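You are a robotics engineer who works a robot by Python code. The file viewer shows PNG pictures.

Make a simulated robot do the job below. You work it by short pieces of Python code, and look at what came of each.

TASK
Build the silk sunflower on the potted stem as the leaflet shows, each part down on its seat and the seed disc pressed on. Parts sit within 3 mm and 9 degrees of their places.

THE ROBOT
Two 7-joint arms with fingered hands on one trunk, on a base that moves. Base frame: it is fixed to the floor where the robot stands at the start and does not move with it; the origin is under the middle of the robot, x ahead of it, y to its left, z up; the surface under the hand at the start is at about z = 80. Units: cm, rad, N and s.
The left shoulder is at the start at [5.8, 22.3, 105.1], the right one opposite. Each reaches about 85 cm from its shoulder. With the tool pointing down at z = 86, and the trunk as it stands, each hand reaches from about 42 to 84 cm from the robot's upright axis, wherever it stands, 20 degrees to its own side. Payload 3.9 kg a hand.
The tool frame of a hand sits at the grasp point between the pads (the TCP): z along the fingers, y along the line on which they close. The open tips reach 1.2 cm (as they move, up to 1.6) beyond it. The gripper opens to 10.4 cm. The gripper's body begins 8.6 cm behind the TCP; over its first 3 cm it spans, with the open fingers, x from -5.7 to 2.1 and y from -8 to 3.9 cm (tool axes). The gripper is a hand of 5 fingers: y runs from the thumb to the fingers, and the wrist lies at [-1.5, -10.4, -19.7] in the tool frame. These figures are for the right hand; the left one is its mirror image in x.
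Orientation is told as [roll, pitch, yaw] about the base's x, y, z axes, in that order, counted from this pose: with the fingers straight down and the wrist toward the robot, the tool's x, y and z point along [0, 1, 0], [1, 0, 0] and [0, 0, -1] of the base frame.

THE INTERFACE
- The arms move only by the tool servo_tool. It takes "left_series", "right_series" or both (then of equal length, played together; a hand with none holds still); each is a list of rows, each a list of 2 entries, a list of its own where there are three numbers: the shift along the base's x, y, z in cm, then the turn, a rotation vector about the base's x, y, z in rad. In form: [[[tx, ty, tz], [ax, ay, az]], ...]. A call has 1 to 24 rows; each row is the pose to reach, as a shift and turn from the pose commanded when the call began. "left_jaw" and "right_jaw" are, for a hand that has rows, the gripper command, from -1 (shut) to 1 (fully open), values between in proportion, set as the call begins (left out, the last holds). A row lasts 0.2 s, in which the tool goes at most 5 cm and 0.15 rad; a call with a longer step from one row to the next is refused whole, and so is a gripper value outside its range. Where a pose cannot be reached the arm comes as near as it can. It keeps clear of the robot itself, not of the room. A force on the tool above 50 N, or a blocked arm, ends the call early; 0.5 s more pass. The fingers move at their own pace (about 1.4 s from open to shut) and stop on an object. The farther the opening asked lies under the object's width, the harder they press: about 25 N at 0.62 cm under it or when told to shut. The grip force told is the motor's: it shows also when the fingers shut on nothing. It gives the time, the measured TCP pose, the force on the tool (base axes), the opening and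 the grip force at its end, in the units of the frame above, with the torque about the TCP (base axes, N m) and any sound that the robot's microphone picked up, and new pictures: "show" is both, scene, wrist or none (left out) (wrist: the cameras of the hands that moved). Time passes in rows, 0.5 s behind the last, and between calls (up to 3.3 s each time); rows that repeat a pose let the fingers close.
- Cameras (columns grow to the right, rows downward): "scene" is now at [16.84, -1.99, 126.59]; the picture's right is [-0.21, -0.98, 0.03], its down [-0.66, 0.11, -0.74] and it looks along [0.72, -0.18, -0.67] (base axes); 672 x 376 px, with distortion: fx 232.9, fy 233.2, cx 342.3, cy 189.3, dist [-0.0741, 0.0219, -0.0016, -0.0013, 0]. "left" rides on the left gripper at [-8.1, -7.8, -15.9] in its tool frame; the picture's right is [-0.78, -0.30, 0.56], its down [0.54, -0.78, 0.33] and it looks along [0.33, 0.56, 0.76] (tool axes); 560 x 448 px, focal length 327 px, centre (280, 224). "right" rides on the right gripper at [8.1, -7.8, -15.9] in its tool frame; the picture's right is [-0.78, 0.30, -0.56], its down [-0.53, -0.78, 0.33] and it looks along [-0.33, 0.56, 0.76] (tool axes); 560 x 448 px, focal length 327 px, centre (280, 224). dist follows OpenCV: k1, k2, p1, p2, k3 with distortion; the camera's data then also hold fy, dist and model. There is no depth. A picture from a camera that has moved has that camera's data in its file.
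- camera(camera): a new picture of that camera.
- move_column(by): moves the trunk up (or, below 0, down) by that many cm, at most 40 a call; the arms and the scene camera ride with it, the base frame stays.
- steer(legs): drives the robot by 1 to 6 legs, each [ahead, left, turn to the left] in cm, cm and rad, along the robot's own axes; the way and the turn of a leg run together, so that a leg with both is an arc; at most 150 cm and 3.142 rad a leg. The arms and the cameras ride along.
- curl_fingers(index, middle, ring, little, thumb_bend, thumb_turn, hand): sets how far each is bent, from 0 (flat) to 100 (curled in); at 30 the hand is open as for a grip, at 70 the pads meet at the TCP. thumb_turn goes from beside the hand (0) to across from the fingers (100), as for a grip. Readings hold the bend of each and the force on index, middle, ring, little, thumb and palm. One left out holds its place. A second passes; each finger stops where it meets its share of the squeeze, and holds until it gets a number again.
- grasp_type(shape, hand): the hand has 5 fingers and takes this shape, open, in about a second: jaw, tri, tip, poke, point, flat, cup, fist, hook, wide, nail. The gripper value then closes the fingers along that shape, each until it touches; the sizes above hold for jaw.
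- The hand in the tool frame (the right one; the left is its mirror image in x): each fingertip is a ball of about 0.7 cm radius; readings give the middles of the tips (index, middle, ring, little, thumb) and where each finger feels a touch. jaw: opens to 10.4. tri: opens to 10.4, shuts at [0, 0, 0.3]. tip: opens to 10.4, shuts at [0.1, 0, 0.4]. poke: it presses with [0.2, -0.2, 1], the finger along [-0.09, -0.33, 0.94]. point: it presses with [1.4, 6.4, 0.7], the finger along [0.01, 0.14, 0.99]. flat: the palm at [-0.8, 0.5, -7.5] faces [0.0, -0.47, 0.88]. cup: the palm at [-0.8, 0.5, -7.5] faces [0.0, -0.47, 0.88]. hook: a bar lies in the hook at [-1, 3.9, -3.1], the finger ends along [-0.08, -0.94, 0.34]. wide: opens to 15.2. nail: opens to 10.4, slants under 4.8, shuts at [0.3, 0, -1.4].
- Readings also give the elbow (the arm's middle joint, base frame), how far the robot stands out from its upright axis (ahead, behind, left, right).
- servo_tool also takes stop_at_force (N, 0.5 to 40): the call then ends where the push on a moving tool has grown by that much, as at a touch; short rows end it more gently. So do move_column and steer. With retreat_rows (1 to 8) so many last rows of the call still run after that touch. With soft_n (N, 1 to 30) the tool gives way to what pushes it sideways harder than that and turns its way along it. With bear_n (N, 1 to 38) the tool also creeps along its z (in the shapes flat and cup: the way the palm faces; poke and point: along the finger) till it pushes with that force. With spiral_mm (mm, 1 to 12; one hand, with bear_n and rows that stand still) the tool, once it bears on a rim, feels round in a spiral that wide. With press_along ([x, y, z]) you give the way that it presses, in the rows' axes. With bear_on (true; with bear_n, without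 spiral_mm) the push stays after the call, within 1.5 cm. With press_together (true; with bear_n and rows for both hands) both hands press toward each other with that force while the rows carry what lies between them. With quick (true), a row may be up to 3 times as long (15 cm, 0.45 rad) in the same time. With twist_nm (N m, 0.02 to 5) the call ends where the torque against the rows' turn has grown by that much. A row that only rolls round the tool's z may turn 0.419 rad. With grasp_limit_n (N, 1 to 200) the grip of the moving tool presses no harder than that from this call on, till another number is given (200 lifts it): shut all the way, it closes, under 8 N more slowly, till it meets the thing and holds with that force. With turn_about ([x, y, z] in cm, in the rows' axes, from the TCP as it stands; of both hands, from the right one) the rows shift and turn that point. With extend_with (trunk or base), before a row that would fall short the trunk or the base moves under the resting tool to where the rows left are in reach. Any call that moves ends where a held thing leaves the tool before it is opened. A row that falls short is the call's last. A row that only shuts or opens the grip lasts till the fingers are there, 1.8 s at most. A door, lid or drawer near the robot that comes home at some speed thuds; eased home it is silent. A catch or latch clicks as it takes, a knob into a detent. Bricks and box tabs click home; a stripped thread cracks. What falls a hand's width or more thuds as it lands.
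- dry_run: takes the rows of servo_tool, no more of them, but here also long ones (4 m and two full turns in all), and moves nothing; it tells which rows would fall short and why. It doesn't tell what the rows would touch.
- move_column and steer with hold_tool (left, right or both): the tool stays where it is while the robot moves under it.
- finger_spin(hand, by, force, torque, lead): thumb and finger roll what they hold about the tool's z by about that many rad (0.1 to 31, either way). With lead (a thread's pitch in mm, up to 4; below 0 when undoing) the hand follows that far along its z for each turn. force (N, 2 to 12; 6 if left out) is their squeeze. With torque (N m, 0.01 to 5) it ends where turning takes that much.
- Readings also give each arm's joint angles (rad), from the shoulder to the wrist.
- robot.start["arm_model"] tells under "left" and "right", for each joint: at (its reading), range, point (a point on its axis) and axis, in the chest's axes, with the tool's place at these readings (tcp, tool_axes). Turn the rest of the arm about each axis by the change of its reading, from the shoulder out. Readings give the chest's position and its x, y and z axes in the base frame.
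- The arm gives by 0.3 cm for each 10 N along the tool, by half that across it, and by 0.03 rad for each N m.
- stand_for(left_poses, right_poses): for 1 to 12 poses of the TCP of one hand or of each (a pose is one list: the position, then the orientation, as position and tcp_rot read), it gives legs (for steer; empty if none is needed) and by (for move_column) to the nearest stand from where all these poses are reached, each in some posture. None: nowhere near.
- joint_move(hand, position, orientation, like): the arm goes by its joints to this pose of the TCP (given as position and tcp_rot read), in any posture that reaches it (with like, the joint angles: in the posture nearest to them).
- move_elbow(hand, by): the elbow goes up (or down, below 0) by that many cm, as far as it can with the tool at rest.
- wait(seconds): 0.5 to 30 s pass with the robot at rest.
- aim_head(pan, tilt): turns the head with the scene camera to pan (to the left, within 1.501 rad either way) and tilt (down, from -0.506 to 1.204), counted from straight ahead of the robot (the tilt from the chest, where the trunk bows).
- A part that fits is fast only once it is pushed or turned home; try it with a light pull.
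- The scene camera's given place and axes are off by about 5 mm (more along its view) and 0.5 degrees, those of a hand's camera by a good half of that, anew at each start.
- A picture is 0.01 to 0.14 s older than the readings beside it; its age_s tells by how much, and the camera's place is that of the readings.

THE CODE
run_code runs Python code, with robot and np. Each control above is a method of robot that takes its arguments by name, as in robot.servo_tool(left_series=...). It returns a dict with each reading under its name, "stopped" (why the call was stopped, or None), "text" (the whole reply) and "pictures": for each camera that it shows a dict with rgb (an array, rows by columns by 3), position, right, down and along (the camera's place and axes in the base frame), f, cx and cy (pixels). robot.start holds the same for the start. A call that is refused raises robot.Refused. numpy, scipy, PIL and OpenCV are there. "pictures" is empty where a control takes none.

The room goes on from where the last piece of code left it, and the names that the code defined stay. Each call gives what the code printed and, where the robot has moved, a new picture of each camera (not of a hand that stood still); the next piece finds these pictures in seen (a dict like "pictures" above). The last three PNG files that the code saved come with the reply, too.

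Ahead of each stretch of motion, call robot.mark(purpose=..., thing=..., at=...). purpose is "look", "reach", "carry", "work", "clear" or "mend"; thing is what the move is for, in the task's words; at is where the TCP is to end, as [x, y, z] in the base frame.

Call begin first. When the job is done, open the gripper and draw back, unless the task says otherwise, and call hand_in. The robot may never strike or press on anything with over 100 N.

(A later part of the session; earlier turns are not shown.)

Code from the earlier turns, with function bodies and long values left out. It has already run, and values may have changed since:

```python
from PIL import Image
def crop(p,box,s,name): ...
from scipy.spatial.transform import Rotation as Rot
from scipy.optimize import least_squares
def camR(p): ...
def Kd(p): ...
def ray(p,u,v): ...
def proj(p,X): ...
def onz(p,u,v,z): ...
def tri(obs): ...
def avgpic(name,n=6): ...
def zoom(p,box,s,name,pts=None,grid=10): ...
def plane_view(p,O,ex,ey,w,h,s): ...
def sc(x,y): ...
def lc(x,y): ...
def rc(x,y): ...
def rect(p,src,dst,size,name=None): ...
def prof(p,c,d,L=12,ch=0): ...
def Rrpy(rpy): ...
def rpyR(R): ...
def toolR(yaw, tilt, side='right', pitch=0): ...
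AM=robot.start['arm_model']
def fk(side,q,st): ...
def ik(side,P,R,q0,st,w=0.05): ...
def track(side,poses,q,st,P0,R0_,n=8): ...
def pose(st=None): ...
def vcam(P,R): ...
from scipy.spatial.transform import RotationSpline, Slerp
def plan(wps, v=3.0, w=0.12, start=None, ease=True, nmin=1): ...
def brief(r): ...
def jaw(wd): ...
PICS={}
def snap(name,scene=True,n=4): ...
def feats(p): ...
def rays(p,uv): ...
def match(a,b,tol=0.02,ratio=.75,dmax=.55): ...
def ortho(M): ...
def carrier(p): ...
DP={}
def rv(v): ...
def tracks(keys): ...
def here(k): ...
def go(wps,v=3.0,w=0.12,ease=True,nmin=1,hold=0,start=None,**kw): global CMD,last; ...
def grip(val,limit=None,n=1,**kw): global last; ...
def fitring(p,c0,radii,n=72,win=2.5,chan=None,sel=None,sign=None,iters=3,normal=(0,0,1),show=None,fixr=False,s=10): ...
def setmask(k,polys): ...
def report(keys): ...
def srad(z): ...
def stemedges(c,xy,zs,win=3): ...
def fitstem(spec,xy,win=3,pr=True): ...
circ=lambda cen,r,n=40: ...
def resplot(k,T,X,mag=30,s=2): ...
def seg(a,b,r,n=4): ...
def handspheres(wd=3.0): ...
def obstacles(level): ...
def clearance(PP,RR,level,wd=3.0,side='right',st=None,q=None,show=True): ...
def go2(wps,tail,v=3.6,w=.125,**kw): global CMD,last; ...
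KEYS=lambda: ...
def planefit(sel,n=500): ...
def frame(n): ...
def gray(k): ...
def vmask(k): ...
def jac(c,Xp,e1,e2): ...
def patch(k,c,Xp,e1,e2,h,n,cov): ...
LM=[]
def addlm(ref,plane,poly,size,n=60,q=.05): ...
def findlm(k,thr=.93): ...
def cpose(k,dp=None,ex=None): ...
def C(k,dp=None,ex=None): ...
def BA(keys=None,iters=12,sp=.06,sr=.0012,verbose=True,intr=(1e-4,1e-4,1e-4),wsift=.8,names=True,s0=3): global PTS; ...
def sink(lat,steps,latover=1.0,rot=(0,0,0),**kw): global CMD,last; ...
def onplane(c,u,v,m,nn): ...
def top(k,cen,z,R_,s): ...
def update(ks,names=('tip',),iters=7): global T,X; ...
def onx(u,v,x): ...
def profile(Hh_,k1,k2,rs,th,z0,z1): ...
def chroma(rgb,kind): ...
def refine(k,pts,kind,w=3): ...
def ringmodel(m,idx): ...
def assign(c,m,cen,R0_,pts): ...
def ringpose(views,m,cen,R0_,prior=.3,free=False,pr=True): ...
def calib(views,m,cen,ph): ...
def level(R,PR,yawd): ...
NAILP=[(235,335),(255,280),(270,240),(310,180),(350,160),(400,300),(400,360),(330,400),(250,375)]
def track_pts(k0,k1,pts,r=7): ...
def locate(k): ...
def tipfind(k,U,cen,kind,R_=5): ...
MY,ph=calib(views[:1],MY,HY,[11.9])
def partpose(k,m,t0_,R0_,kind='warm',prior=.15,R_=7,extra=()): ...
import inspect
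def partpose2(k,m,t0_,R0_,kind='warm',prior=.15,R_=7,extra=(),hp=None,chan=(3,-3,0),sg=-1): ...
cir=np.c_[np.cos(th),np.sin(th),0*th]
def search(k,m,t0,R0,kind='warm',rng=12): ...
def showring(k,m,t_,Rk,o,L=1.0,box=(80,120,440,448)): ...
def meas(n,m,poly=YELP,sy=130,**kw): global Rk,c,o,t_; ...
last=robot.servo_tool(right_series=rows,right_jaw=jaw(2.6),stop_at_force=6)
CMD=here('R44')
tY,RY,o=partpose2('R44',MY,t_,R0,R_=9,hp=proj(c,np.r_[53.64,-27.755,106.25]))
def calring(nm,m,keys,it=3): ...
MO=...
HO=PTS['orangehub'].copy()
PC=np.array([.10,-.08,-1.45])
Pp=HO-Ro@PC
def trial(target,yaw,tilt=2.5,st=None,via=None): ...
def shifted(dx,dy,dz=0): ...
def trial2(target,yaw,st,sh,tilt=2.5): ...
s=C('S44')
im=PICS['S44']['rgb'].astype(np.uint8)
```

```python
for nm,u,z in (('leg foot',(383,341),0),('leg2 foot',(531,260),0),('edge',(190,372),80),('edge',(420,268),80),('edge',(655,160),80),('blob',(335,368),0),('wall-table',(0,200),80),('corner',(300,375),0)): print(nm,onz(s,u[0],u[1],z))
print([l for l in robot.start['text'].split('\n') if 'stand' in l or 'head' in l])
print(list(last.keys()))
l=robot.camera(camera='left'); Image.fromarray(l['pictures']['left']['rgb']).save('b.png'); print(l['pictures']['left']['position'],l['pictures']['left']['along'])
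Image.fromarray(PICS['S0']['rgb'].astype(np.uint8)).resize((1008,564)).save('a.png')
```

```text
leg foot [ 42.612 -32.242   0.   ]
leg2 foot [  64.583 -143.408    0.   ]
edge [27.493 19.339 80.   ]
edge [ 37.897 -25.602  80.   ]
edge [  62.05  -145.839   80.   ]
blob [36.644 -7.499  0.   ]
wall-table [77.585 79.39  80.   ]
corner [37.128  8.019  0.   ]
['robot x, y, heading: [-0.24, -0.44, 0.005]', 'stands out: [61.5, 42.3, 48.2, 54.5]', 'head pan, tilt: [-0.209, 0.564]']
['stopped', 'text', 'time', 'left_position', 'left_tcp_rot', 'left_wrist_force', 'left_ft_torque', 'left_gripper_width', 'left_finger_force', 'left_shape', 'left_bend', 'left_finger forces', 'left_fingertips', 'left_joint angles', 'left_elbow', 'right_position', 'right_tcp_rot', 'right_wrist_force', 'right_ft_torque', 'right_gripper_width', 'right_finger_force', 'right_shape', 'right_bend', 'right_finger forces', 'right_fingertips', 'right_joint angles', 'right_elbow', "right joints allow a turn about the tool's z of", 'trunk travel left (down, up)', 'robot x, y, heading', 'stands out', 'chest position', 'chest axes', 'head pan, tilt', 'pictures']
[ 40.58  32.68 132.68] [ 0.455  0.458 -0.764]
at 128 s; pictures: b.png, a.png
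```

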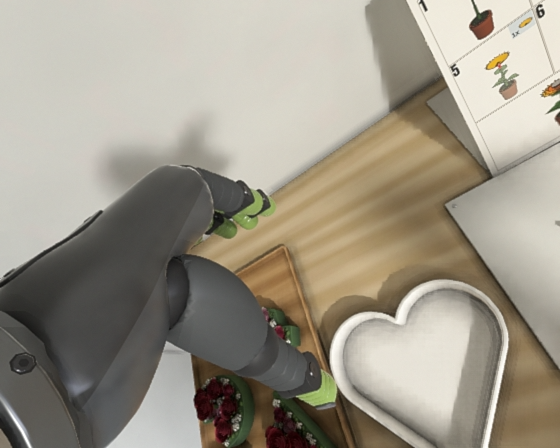

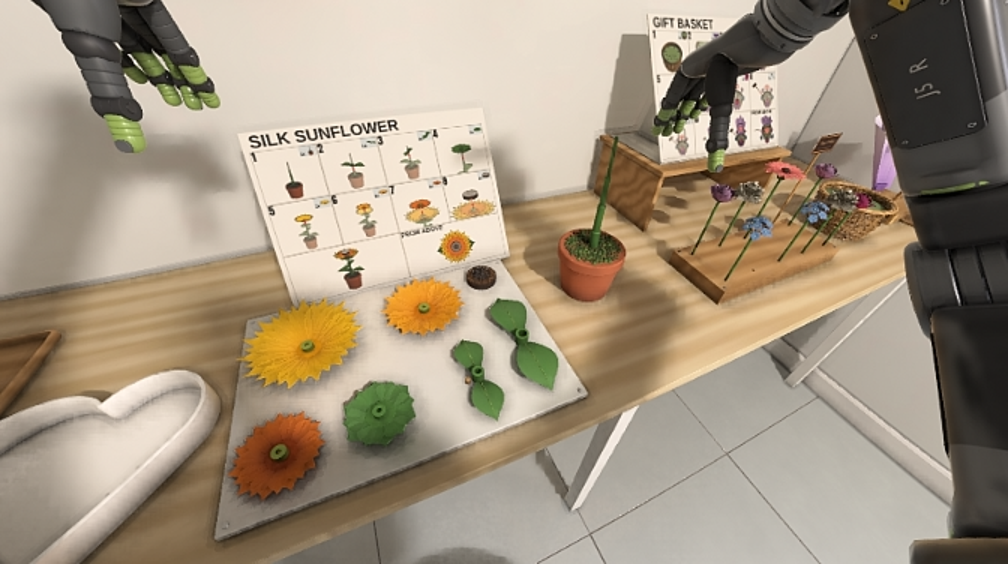

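```python
robot.mark(purpose='reach',thing='orange petal ring',at=Pp.round(1).tolist())
last=robot.steer(legs=[[-4,16,0]]); brief(last); print(last['robot x, y, heading'],last['chest position'],last['chest axes'])
snap('45'); PICS['R45']['skip']=True; PICS['S45']['skip']=True
Image.fromarray(PICS['R45']['rgb'].astype(np.uint8)).resize((1120,896),Image.BICUBIC).save('a.png')
Image.fromarray(PICS['S45']['rgb'].astype(np.uint8)).resize((1344,752),Image.BICUBIC).save('b.png')
```

```text
t 130.2 stopped None P [49.74, -11.69, 110.69] rpy [0.288, -0.01, -0.098] F [0.2, -0.2, -0.1] T [0.0, 0.03, -0.01] w 2.65 grip 0.1 [0.0, 0.0, 0.0, 0.0, 0.0, 0.0]
  tips [0.15, 2.06, -1.24] [0.18, -2.08, -1.43] q [2.072, 1.035, -1.241, 1.679, -1.609, 1.513, -2.279] chest [-2.21, 16.23, 105.87]
[-4.14, 16.16, -0.0] [-2.21, 16.23, 105.87] [[0.9863, -0.0001, -0.165], [-0.0001, 1.0, -0.0012], [0.165, 0.0012, 0.9863]]
at 130 s; pictures: scene, right, left, a.png, b.png
```

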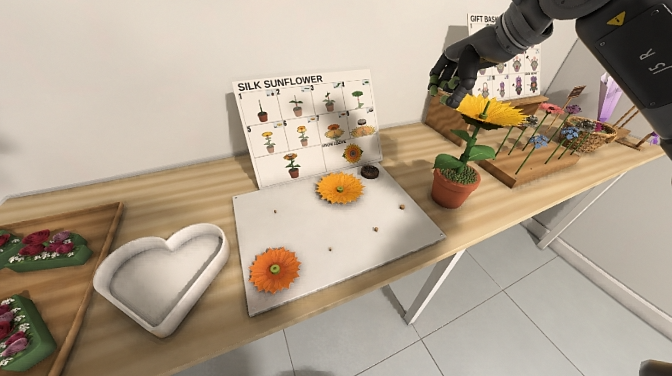

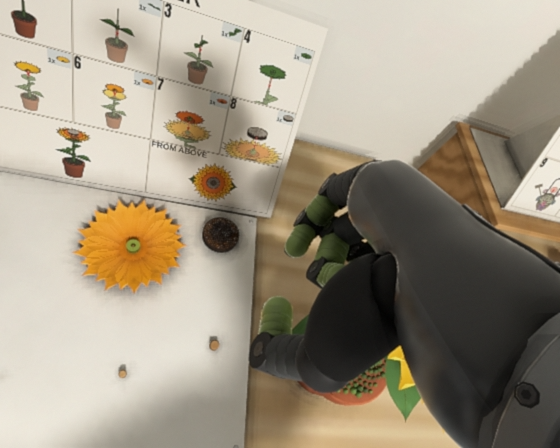

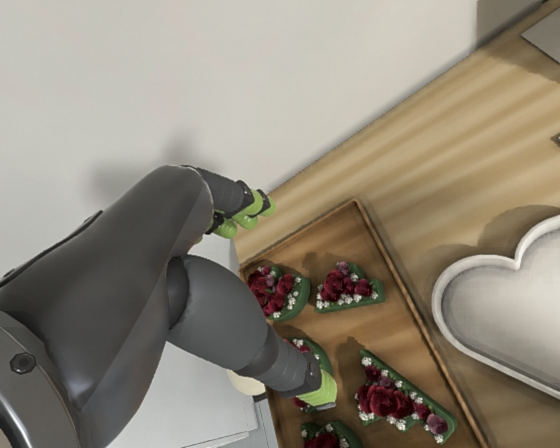

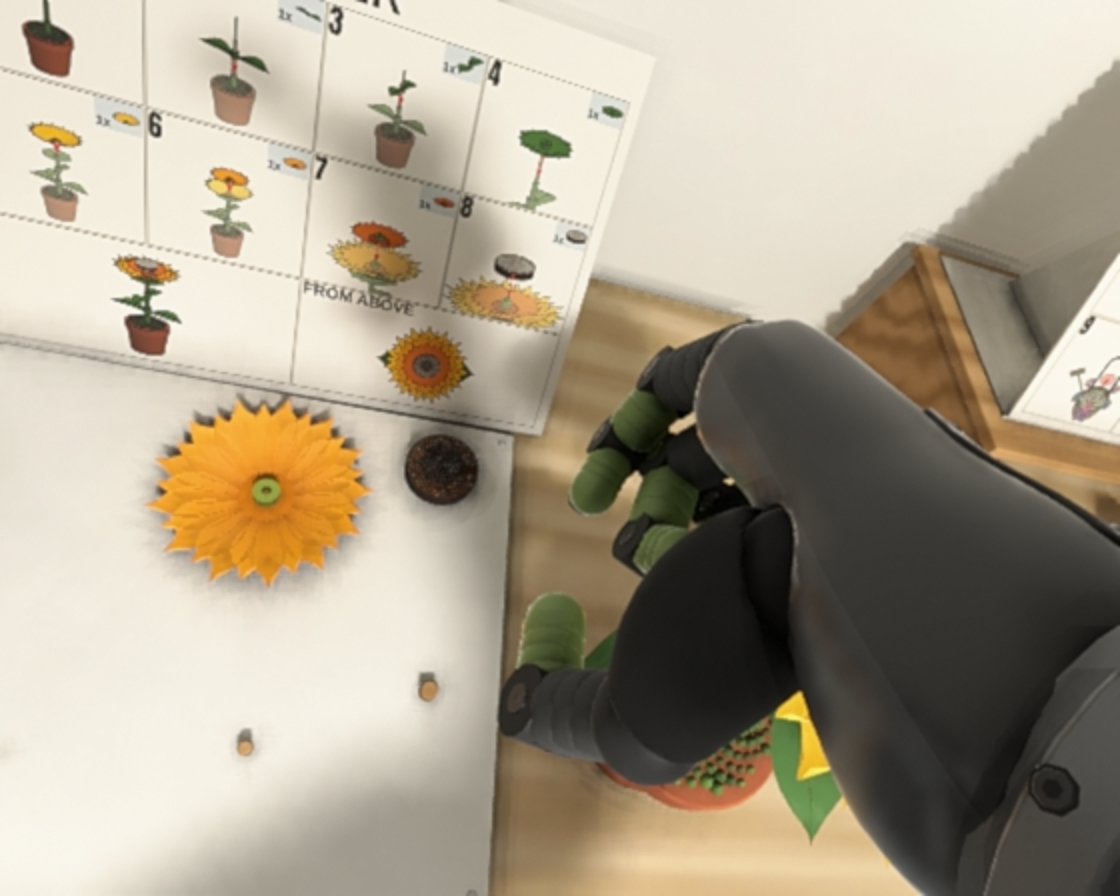

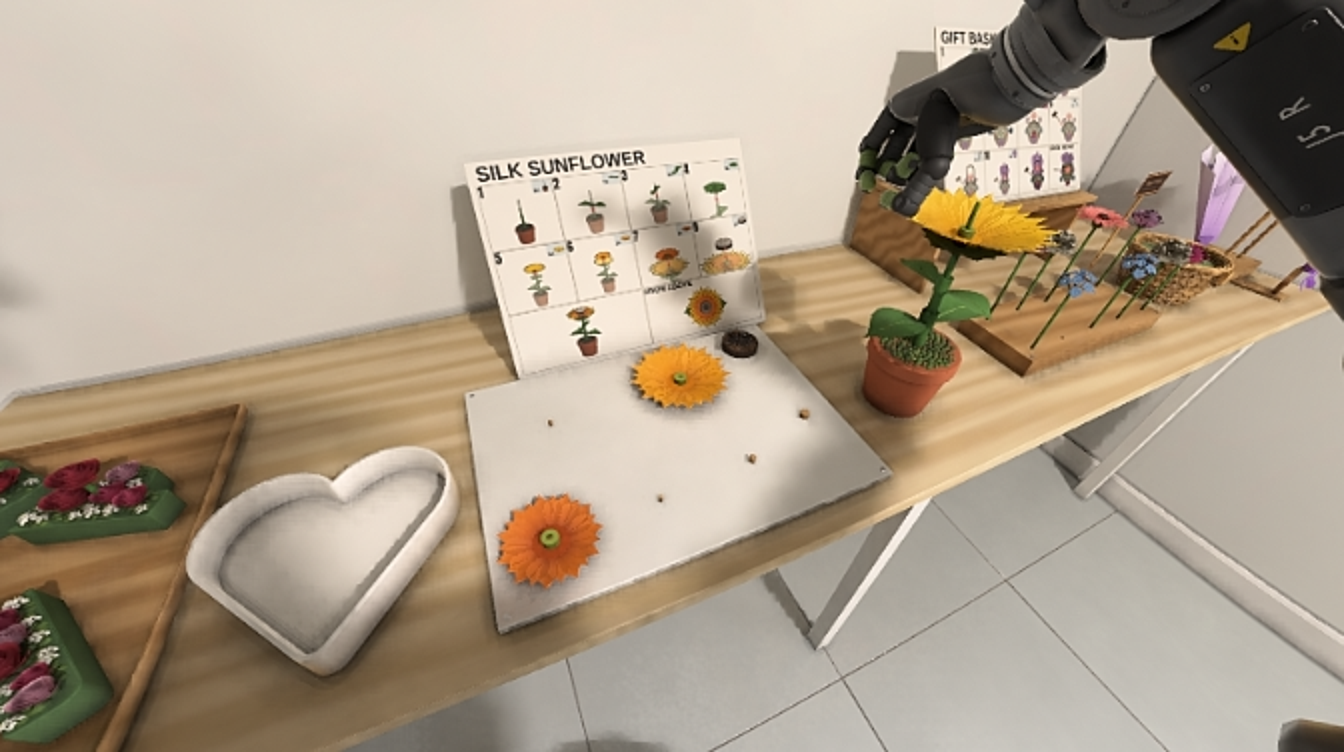

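```python
setmask('R45',[NAILP,[(280,300),(440,300),(440,448),(280,448)]]); setmask('S45',[[(420,60),(470,0),(672,0),(672,160),(560,110),(530,130),(420,130)]])
def locatew(k,sp=1.0,sr=.02):
    for it in range(2):
        findlm(k); Ls=[L for L in LM if k in L['obs'] and len(L['obs'])>3]
        Xs=np.array([L['X'] for L in Ls]); uv=np.array([L['obs'][k] for L in Ls]); sg=np.r_[sp,sp,.07,.0012,.0012,sr]
        s_=least_squares(lambda d:np.r_[d/sg,((proj(C(k,d),Xs)-uv)/(.25 if k[0]=='R' else .45)).ravel()],np.zeros(6),loss='soft_l1',x_scale=sg)
        DP[k]=s_.x
    sd=np.sqrt(np.diag(np.linalg.inv(s_.jac.T@s_.jac)))
    print(k,len(Ls),'lm',s_.x[:3].round(2),(s_.x[3:]*1000).round(1),'med',np.median(np.abs(proj(C(k),Xs)-uv)).round(2),C(k)['P'],'sd',sd.round(4))
locatew('R45'); locatew('S45')
c=C('R45'); print(proj(c,HO), fitring(c,HO,[.92],sign=[1],chan=(1,-1,0)))
s=C('S45'); zoom(PICS['S45'],(440,80,540,150),10,'a.png',pts=np.vstack([proj(s,tY+ringmodel(MY,np.arange(30))@RY.T),proj(s,PTS['tip'])]))
```

```text
R45 74 lm [-0.02  0.08 -0.  ] [-0.7  0.2  0.2] med 0.06 [ 49.633 -11.59  110.671] sd [0.018 0.022 0.028 0.    0.001 0.   ]
S45 68 lm [ 0.02 -0.11 -0.01] [0.2 0.1 1.4] med 0.06 [ 12.514  14.21  126.843] sd [0.087 0.187 0.052 0.001 0.001 0.003]
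[132.765 244.791] (array([60.916,  3.378, 82.161]), array([0.907]), np.float64(0.03955038390737858), array([132.586, 244.113]))
at 130 s; pictures: a.png
```

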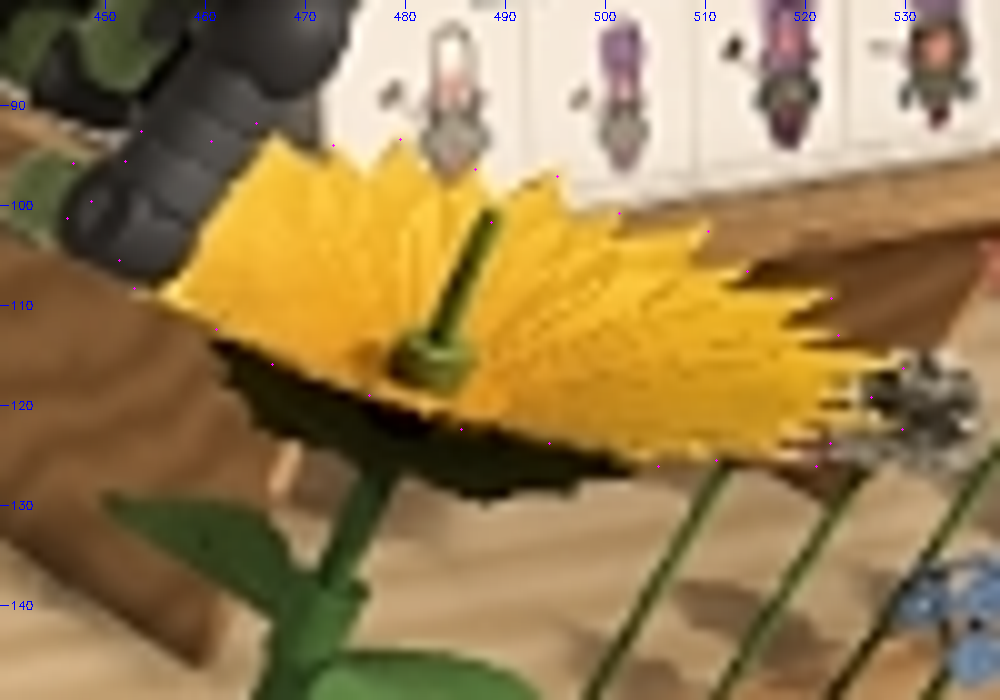

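```python
CMD=here('R45')
Ro=toolR(-35,2.5); Pp=HO-Ro@PC; print('pinch',Pp)
sl=Slerp([0,1],Rot.from_matrix([CMD[1],Ro]))
wp=[(np.array([54,-4,107.5]),sl(.35).as_matrix()),(np.array([59.8,2.5,96]),sl(.85).as_matrix()),(Pp+[0,0,6.0],Ro)]
rows,PP,RR=plan(wp,4.0,.125,start=CMD); print(len(rows))
q=clearance(PP,RR,4,wd=2.6)
q=clearance([Pp+[0,0,3],Pp],[Ro,Ro],4,wd=1.8,q=q)
r=robot.dry_run(right_series=rows+[[(np.array(rows[-1][0])-[0,0,6]).tolist(),rows[-1][1]]]); print(r['text'])
# distance of the hand to the leaflet's plane
Lf=np.array([L['X'] for L in LM if abs(L['n'][2])<.6 and -16<L['X'][1]<25 and L['X'][0]<90]); cen=Lf.mean(0); nL=np.linalg.svd(Lf-cen)[2][2]; nL*=-np.sign(nL[0]); print(len(Lf),cen,nL)
LEAF=(cen,nL)
def leafdist(P,R,wd):
    H=handspheres(wd); return (((P+H[:,:3]@R.T-LEAF[0])@LEAF[1])-H[:,3]).min()
print([round(leafdist(p,r_,2.6),1) for p,r_ in zip(PP,RR)],leafdist(Pp,Ro,1.8))
```

```text
pinch [60.873  3.237 80.708]
10
[ 50.8  -9.4 110.2] [15. -0. -8.] hand 5.1 arm 13.4 ik 0.0 [ 2.07  0.96 -1.27  1.67 -1.67  1.52 -2.19] el [ 20. -32. 113.]
[ 52.2  -6.8 109.2] [ 14.   0. -11.] hand 6.3 arm 12.6 ik 0.0 [ 2.07  0.88 -1.31  1.65 -1.74  1.54 -2.09] el [ 23. -30. 113.]
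[ 53.8  -4.3 107.7] [ 12.   0. -15.] hand 7.8 arm 11.7 ik 0.0 [ 2.07  0.78 -1.35  1.63 -1.8   1.56 -1.98] el [ 25. -28. 114.]
[ 55.5  -2.  105.6] [ 10.   1. -19.] hand 9.6 arm 10.7 ik 0.0 [ 2.05  0.69 -1.4   1.59 -1.87  1.57 -1.89] el [ 27. -25. 114.]
[ 57.4   0.1 102.5] [  8.   1. -23.] hand 11.5 arm 9.2 ik 0.0 [ 2.01  0.6  -1.45  1.53 -1.94  1.58 -1.79] el [ 29. -23. 113.]
[59.   1.8 98.9] [  6.   1. -27.] hand 13.6 arm 8.0 ik 0.0 [ 1.97  0.51 -1.51  1.47 -2.    1.58 -1.71] el [ 30. -20. 112.]
[59.9  2.6 95.5] [  4.   0. -31.] hand 15.3 arm 7.3 ik 0.0 [ 1.92  0.46 -1.55  1.43 -2.05  1.58 -1.64] el [ 31. -19. 111.]
[60.4  3.  92.2] [  4.   0. -32.] hand 16.3 arm 6.9 ik 0.0 [ 1.87  0.43 -1.58  1.41 -2.09  1.56 -1.59] el [ 32. -18. 110.]
[60.8  3.2 89.2] [  3.   0. -34.] hand 16.1 arm 6.7 ik 0.0 [ 1.83  0.41 -1.61  1.39 -2.13  1.54 -1.55] el [ 32. -17. 108.]
[60.9  3.2 86.7] [  3.   0. -35.] hand 16.0 arm 6.8 ik 0.0 [ 1.79  0.39 -1.63  1.38 -2.16  1.53 -1.51] el [ 32. -17. 107.]
[60.9  3.2 83.7] [  3.   0. -35.] hand 16.1 arm 6.9 ik 0.0 [ 1.75  0.39 -1.65  1.37 -2.19  1.49 -1.48] el [ 33. -17. 106.]
[60.9  3.2 80.7] [  3.   0. -35.] hand 16.7 arm 7.3 ik 0.0 [ 1.7   0.39 -1.68  1.36 -2.23  1.45 -1.45] el [ 33. -17. 104.]
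every row is in reach
right fingertips at the last pose, as now bent (base frame): [[62.6, 2.1, 82.0], [59.8, 2.5, 85.3], [58.7, 1.3, 86.1], [57.9, 0.4, 86.7], [59.2, 4.5, 82.2]]
99 [78.098  8.298 95.447] [-0.845 -0.19   0.5  ]
[np.float64(31.0), np.float64(28.8), np.float64(26.3), np.float64(23.4), np.float64(20.0), np.float64(16.6), np.float64(14.1), np.float64(11.9), np.float64(10.1), np.float64(8.8)] 6.066515971854171
at 130 s; pictures: scene
```

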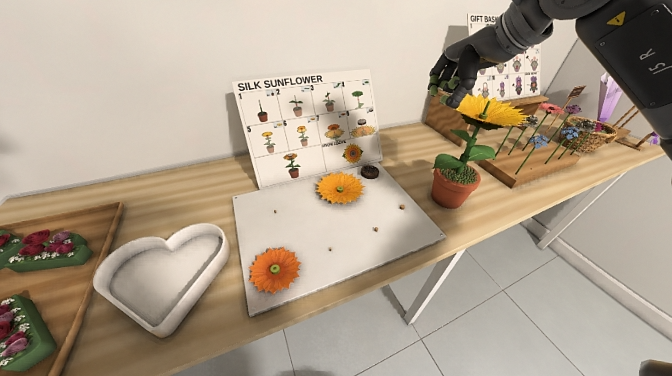

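```python
robot.mark(purpose='reach',thing='orange petal ring',at=Pp.round(1).tolist())
go2(wp,[1.5,1.0,.6],v=4.0,w=.125); print('elbow',last['right_elbow'])
snap('46'); setmask('R46',[NAILP]); PICS['S46']['skip']=True
locate('R46'); c=C('R46')
Image.fromarray(PICS['R46']['rgb'].astype(np.uint8)).resize((1120,896),Image.BICUBIC).save('a.png')
u=proj(c,HO).astype(int); zoom(PICS['R46'],(u[0]-25,u[1]-25,u[0]+25,u[1]+25),18,'b.png',pts=np.vstack([proj(c,HO+cir*.92),proj(c,HO+cir*.32)]))
```

```text
t 133.6 stopped None P [60.72, 3.16, 83.54] rpy [0.047, 0.0, -0.614] F [0.1, 0.7, -0.7] T [0.02, -0.01, 0.02] w 2.65 grip 0.0 [0.0, 0.0, 0.1, 0.0, 0.1, 0.0]
  tips [0.15, 2.06, -1.24] [0.18, -2.08, -1.43] q [1.744, 0.401, -1.646, 1.401, -2.203, 1.501, -1.466] chest [-1.99, 16.16, 105.88]
  EXTRA ["right joints allow a turn about the tool's z of: [1.222, -1.222]"]
  cmd [60.873  3.237 83.608] [ 0.044  0.    -0.611]
elbow [32.57, -17.03, 105.47]
R46 13 lm [0.02 0.04 0.08] [1.  0.3 1.6] med 0.1 [60.801  3.208 83.565]
at 134 s; pictures: scene, right, a.png, b.png
```

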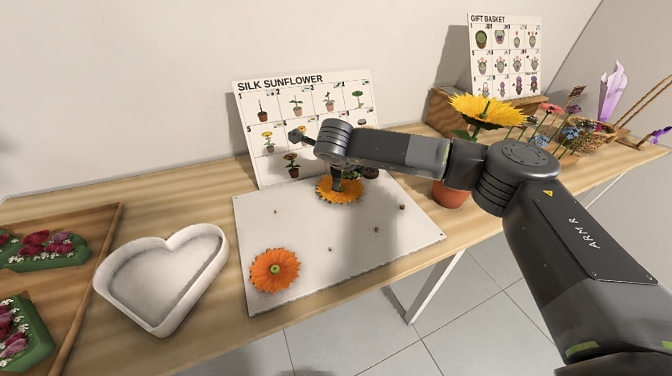

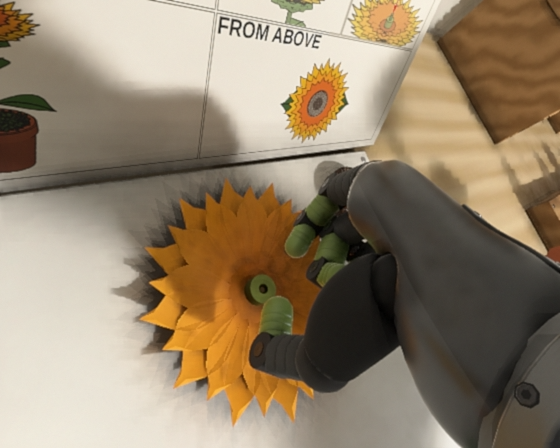

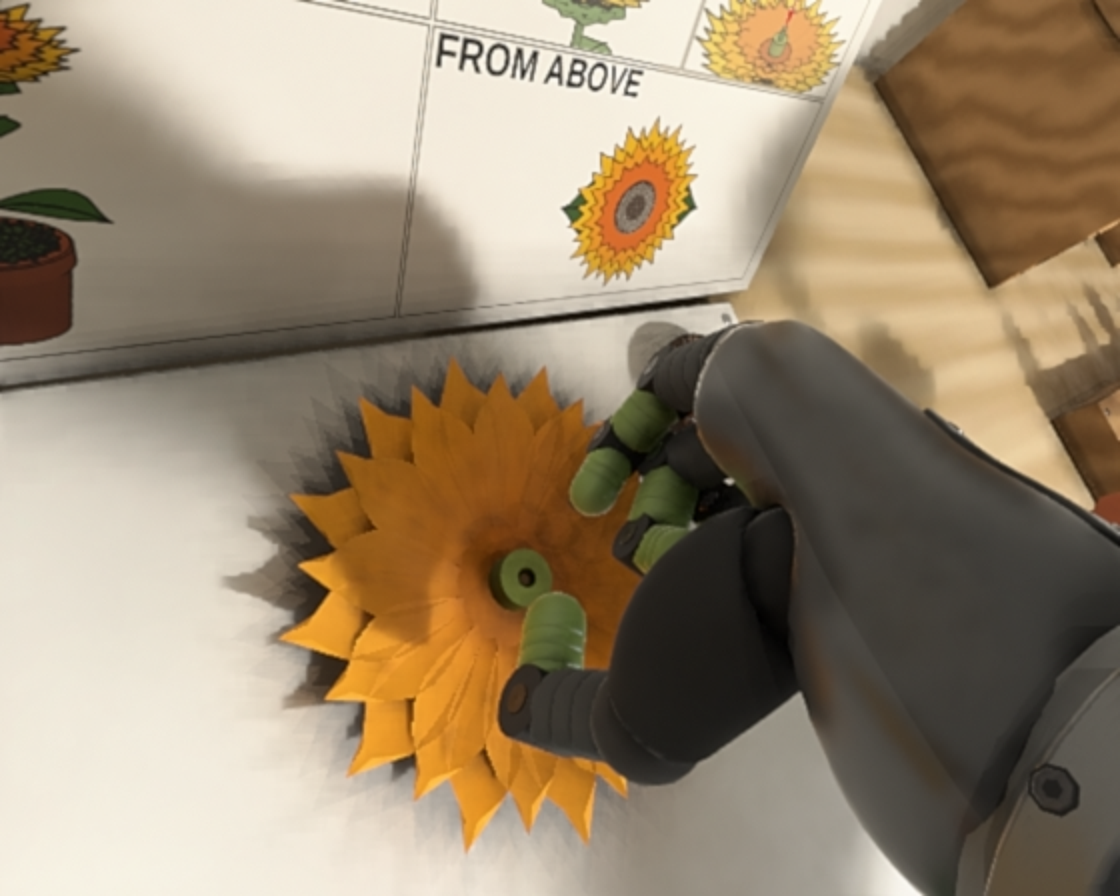

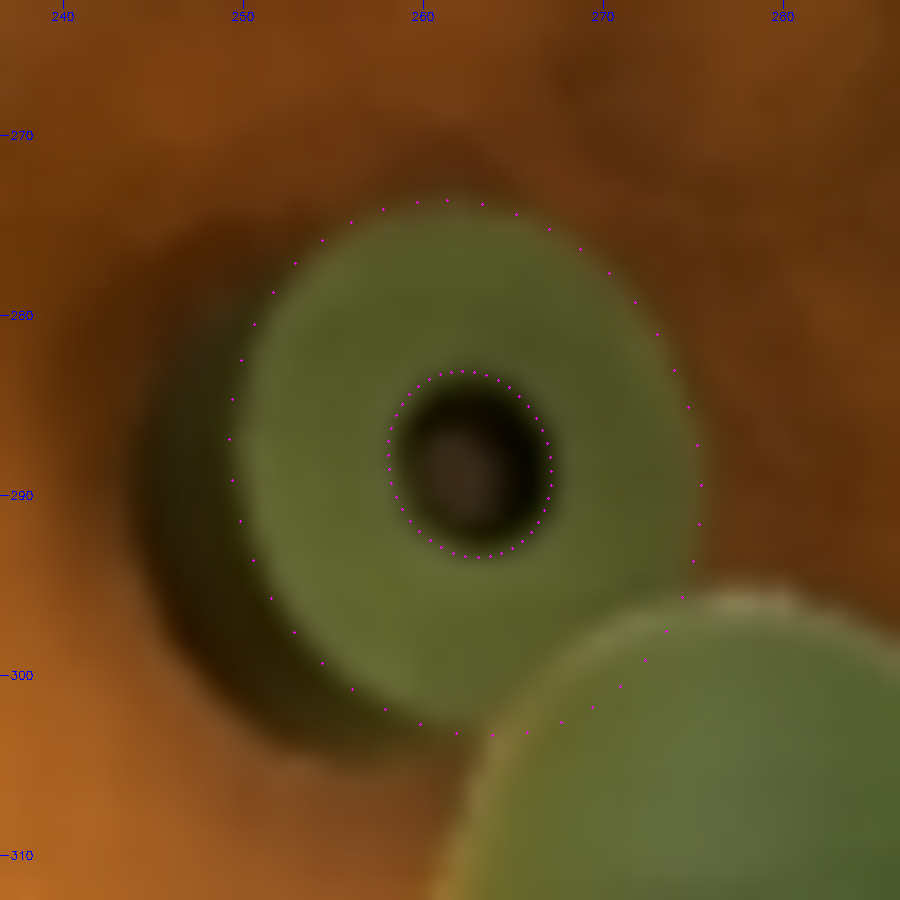

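```python
h=fitring(c,HO,[.32,.92],sign=[1,0],win=2,sel=[lambda a:True,lambda a:False],fixr=True); print(h)
HOc=h[0]
o=tipfind('R46',proj(c,HOc+ringmodel(MO,np.arange(26))@rv([0,0,np.radians(11.9)]).T),proj(c,HOc+[0,0,.6]),'warm',6)
tO,RO=ringpose([(c,o,h[3])],MO,HOc,rv([0,0,np.radians(11.9)]),prior=.15); print(len(o))
d=HOc-c['R']@PC-c['P']; print(d)
CMD=here('R46')
sink(d[:2],[.3,.45,.5,.45,.35,.25,.2,.15,.15,.15,.15,.15,.15],latover=1.2,right_jaw=jaw(1.8),stop_at_force=2.5)
snap('47',scene=False); setmask('R47',[NAILP]); locate('R47'); c=C('R47')
print('hub in tool',c['R'].T@(HOc-c['P']))
u=proj(c,HOc).astype(int); zoom(PICS['R47'],(u[0]-45,u[1]-45,u[0]+45,u[1]+45),10,'b.png',pts=np.vstack([proj(c,HOc+cir*.92),proj(c,HOc+cir*.32)]))
```

```text
(array([60.816,  3.297, 82.161]), array([0.32, 0.92]), np.float64(0.015302275448513036), array([262.904, 288.441]))
top [60.801  3.403 82.35 ] axis [ 0.006 -0.006  1.   ] phase 11.8 rms 0.35 sd [0.007 0.013 0.022 0.005 0.004 0.002]
17
[ 0.064  0.018 -2.857]
t 136.4 stopped stopped in row 11 (right hand): the force on the tool changed by as much as was asked; the commanded pose now lies on the row's line, as far along as the tool got P [60.9, 3.07, 80.94] rpy [0.047, 0.0, -0.614] F [0.3, 0.8, 1.9] T [0.02, 0.02, 0.01] w 1.86 grip 0.1 [0.0, 0.0, 0.1, 0.0, 0.8, 0.0]
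  tips [0.29, 1.63, -1.39] [0.25, -1.76, -1.43] q [1.703, 0.396, -1.667, 1.386, -2.232, 1.463, -1.447] chest [-2.0, 16.16, 105.88]
  EXTRA ['right_touch: [-, -, -, -, [-0.03, -4.1, -1.15]]', "right joints allow a turn about the tool's z of: [1.222, -1.222]", "stopped in row 11 (right hand): the force on the tool changed by as much as was asked; the commanded pose now lies on the row's line, as far along as the tool got"]
  moved [ 0.18 -0.09 -2.6 ] asked [0.06371480812222785, 0.01778403913245219, -3.3999999999999995]
R47 7 lm [0.05 0.02 0.03] [0.3 0.1 1. ] med 0.12 [60.932  3.127 80.955]
hub in tool [ 0.13  -0.192 -1.201]
at 136 s; pictures: scene, right, b.png
```

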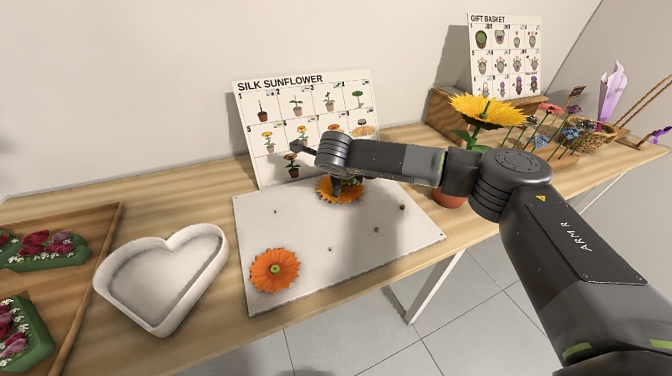

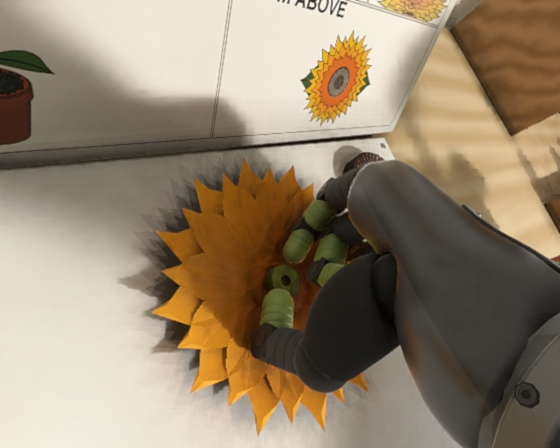

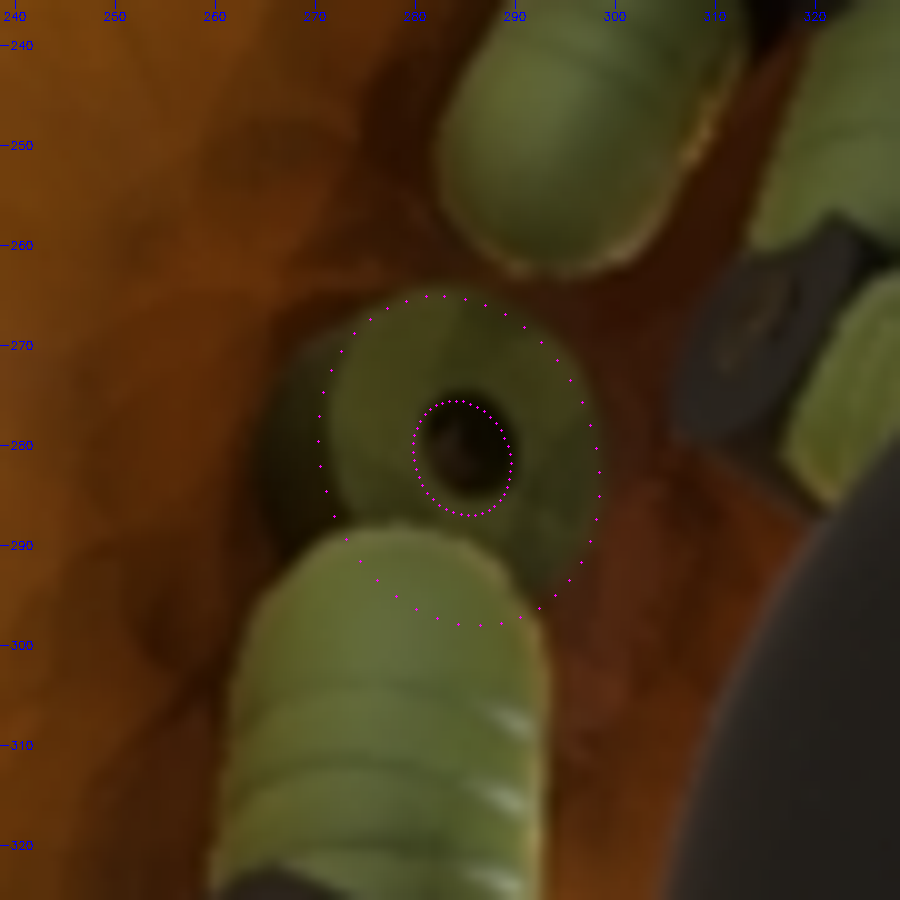

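```python
grip(-1,6,n=3,bear_n=3)
snap('48',scene=False); setmask('R48',[NAILP]); locate('R48'); c=C('R48')
V=[]
for k in ('R46','R48'):
    ck=C(k); h=fitring(ck,HOc,[.32],sign=[1],win=3,fixr=True); h=fitring(ck,h[0],[.32],sign=[1],win=1.5,fixr=True)
    o=tipfind(k,proj(ck,h[0]+ringmodel(MO,np.arange(26))@rv([0,0,np.radians(11.9)]).T),proj(ck,HOc+[0,0,.6]),'warm',7); print(k,h[0],h[3],len(o)); V.append((ck,o,h[0]))
MO2,ph=calib(V[:1],MO,HOc,[11.9]); MO3,ph=calib(V[1:],MO,HOc,[11.9])
print('hub in tool',c['R'].T@(h[0]-c['P']))
u=proj(c,HOc).astype(int); zoom(PICS['R48'],(u[0]-45,u[1]-45,u[0]+45,u[1]+45),10,'b.png',pts=np.vstack([proj(c,h[0]+cir*.92),proj(c,h[0]+cir*.32)]))
```

```text
t 138.1 stopped None P [60.77, 3.29, 80.87] rpy [0.047, 0.0, -0.614] F [-0.7, -0.4, 4.0] T [-0.04, -0.02, 0.03] w 1.32 grip 6.0 [6.4, 0.0, 0.1, 0.0, 7.9, 0.0]
  tips [0.23, 1.34, -1.32] [0.19, -1.48, -1.53] q [1.702, 0.394, -1.669, 1.384, -2.234, 1.463, -1.445] chest [-2.09, 16.2, 105.87]
  EXTRA ['left_mean force: [-0.14, 0.21, -0.23]', 'right_mean force: [-1.27, 0.1, 3.53]', 'right_touch: [[0.03, 0.83, -0.86], -, -, -, [0.02, -1.03, -0.87]]', "right joints allow a turn about the tool's z of: [1.222, -1.222]"]
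R48 7 lm [0.06 0.01 0.06] [0.6 0.1 0.1] med 0.11 [60.886  3.215 80.921]
R46 [60.817  3.297 82.161] [262.897 288.426] 17
R48 [60.859  3.225 82.161] [287.09  279.229] 17
[ 7.282  6.748  0.681  0.569 11.883] rms 0.6562676307683929
[ 7.281  6.755  0.673  0.576 11.48 ] rms 0.712007766477761
hub in tool [ 0.052 -0.026 -1.239]
at 138 s; pictures: scene, right, b.png
```

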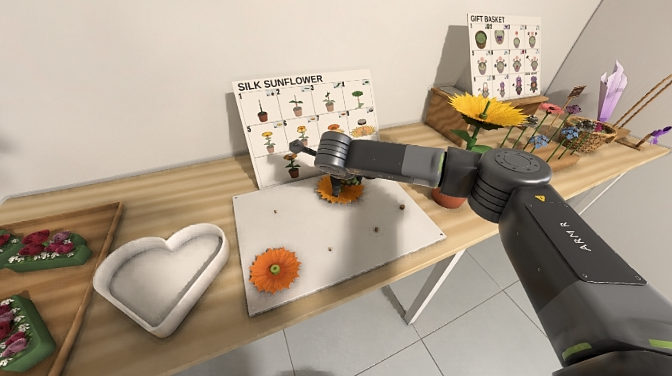

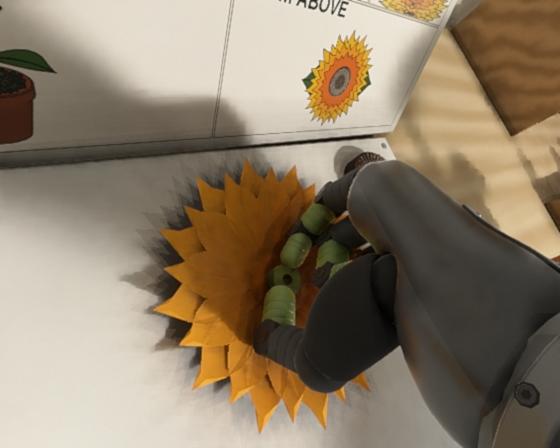

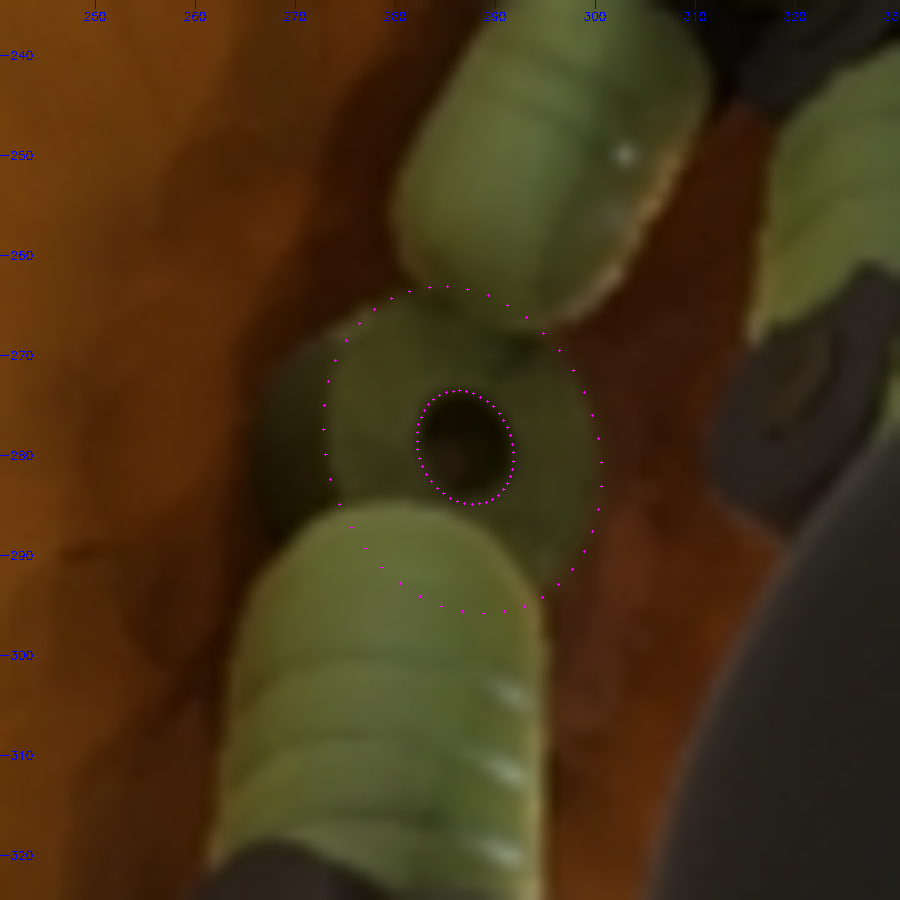

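```python
MO=dict(MO,r1=7.28,r2=6.75,h1=.677,h2=.572,L=1.1)
HUB=c['R'].T@(h[0]-c['P']); PR=c['R'].T@rv([0,0,np.radians(11.5)]); CMD=here('R48')
robot.mark(purpose='carry',thing='orange petal ring',at=[53.7,-27.7,106.1])
rows=[[[-.03,0,z],[0,0,0]] for z in (.15,.4,.8,1.4,2.2,3.0)]
last=robot.servo_tool(right_series=rows); brief(last)
snap('49',scene=False); setmask('R49',[NAILP]); locate('R49'); c=C('R49'); CMD=here('R49')
t0=c['P']+c['R']@HUB; R0=search('R49',MO,t0,c['R']@PR)
t_,Rk,o=partpose2('R49',MO,t0,R0,R_=9,chan=(.3,.5,.2),sg=1); showring('R49',MO,t_,Rk,o,L=1.1)
```

```text
t 139.6 stopped None P [60.9, 3.14, 83.82] rpy [0.047, 0.0, -0.614] F [-0.9, 0.5, -0.5] T [0.0, 0.0, 0.0] w 1.29 grip 3.1 [2.8, 0.0, 0.0, 0.0, 3.0, 0.0]
  tips [0.23, 1.27, -1.37] [0.29, -1.53, -1.5] q [1.747, 0.4, -1.646, 1.395, -2.199, 1.499, -1.471] chest [-2.04, 16.19, 105.86]
  EXTRA ['right_touch: [[0.06, 0.78, -0.97], -, -, -, [-0.03, -1.1, -1.07]]', "right joints allow a turn about the tool's z of: [1.222, -1.222]"]
R49 14 lm [0.03 0.02 0.03] [0.9 0.1 1. ] med 0.08 [60.928  3.194 83.793]
search (np.float64(13.954059141742135), np.float64(-1.5))
top [60.903  3.177 84.934] axis [-0.    -0.049  0.999] phase 10.6 rms 0.34 sd [0.006 0.012 0.017 0.003 0.003 0.001]
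  tips 17 hole px [286.573 279.527] in tool [ 0.026 -0.011 -1.142] axis in tool [ 0.007  0.028 -1.   ]
bottom [60.903  3.231 83.836] tip [ 53.662 -27.753 109.062]
at 140 s; pictures: scene, right, a.png, b.png
```

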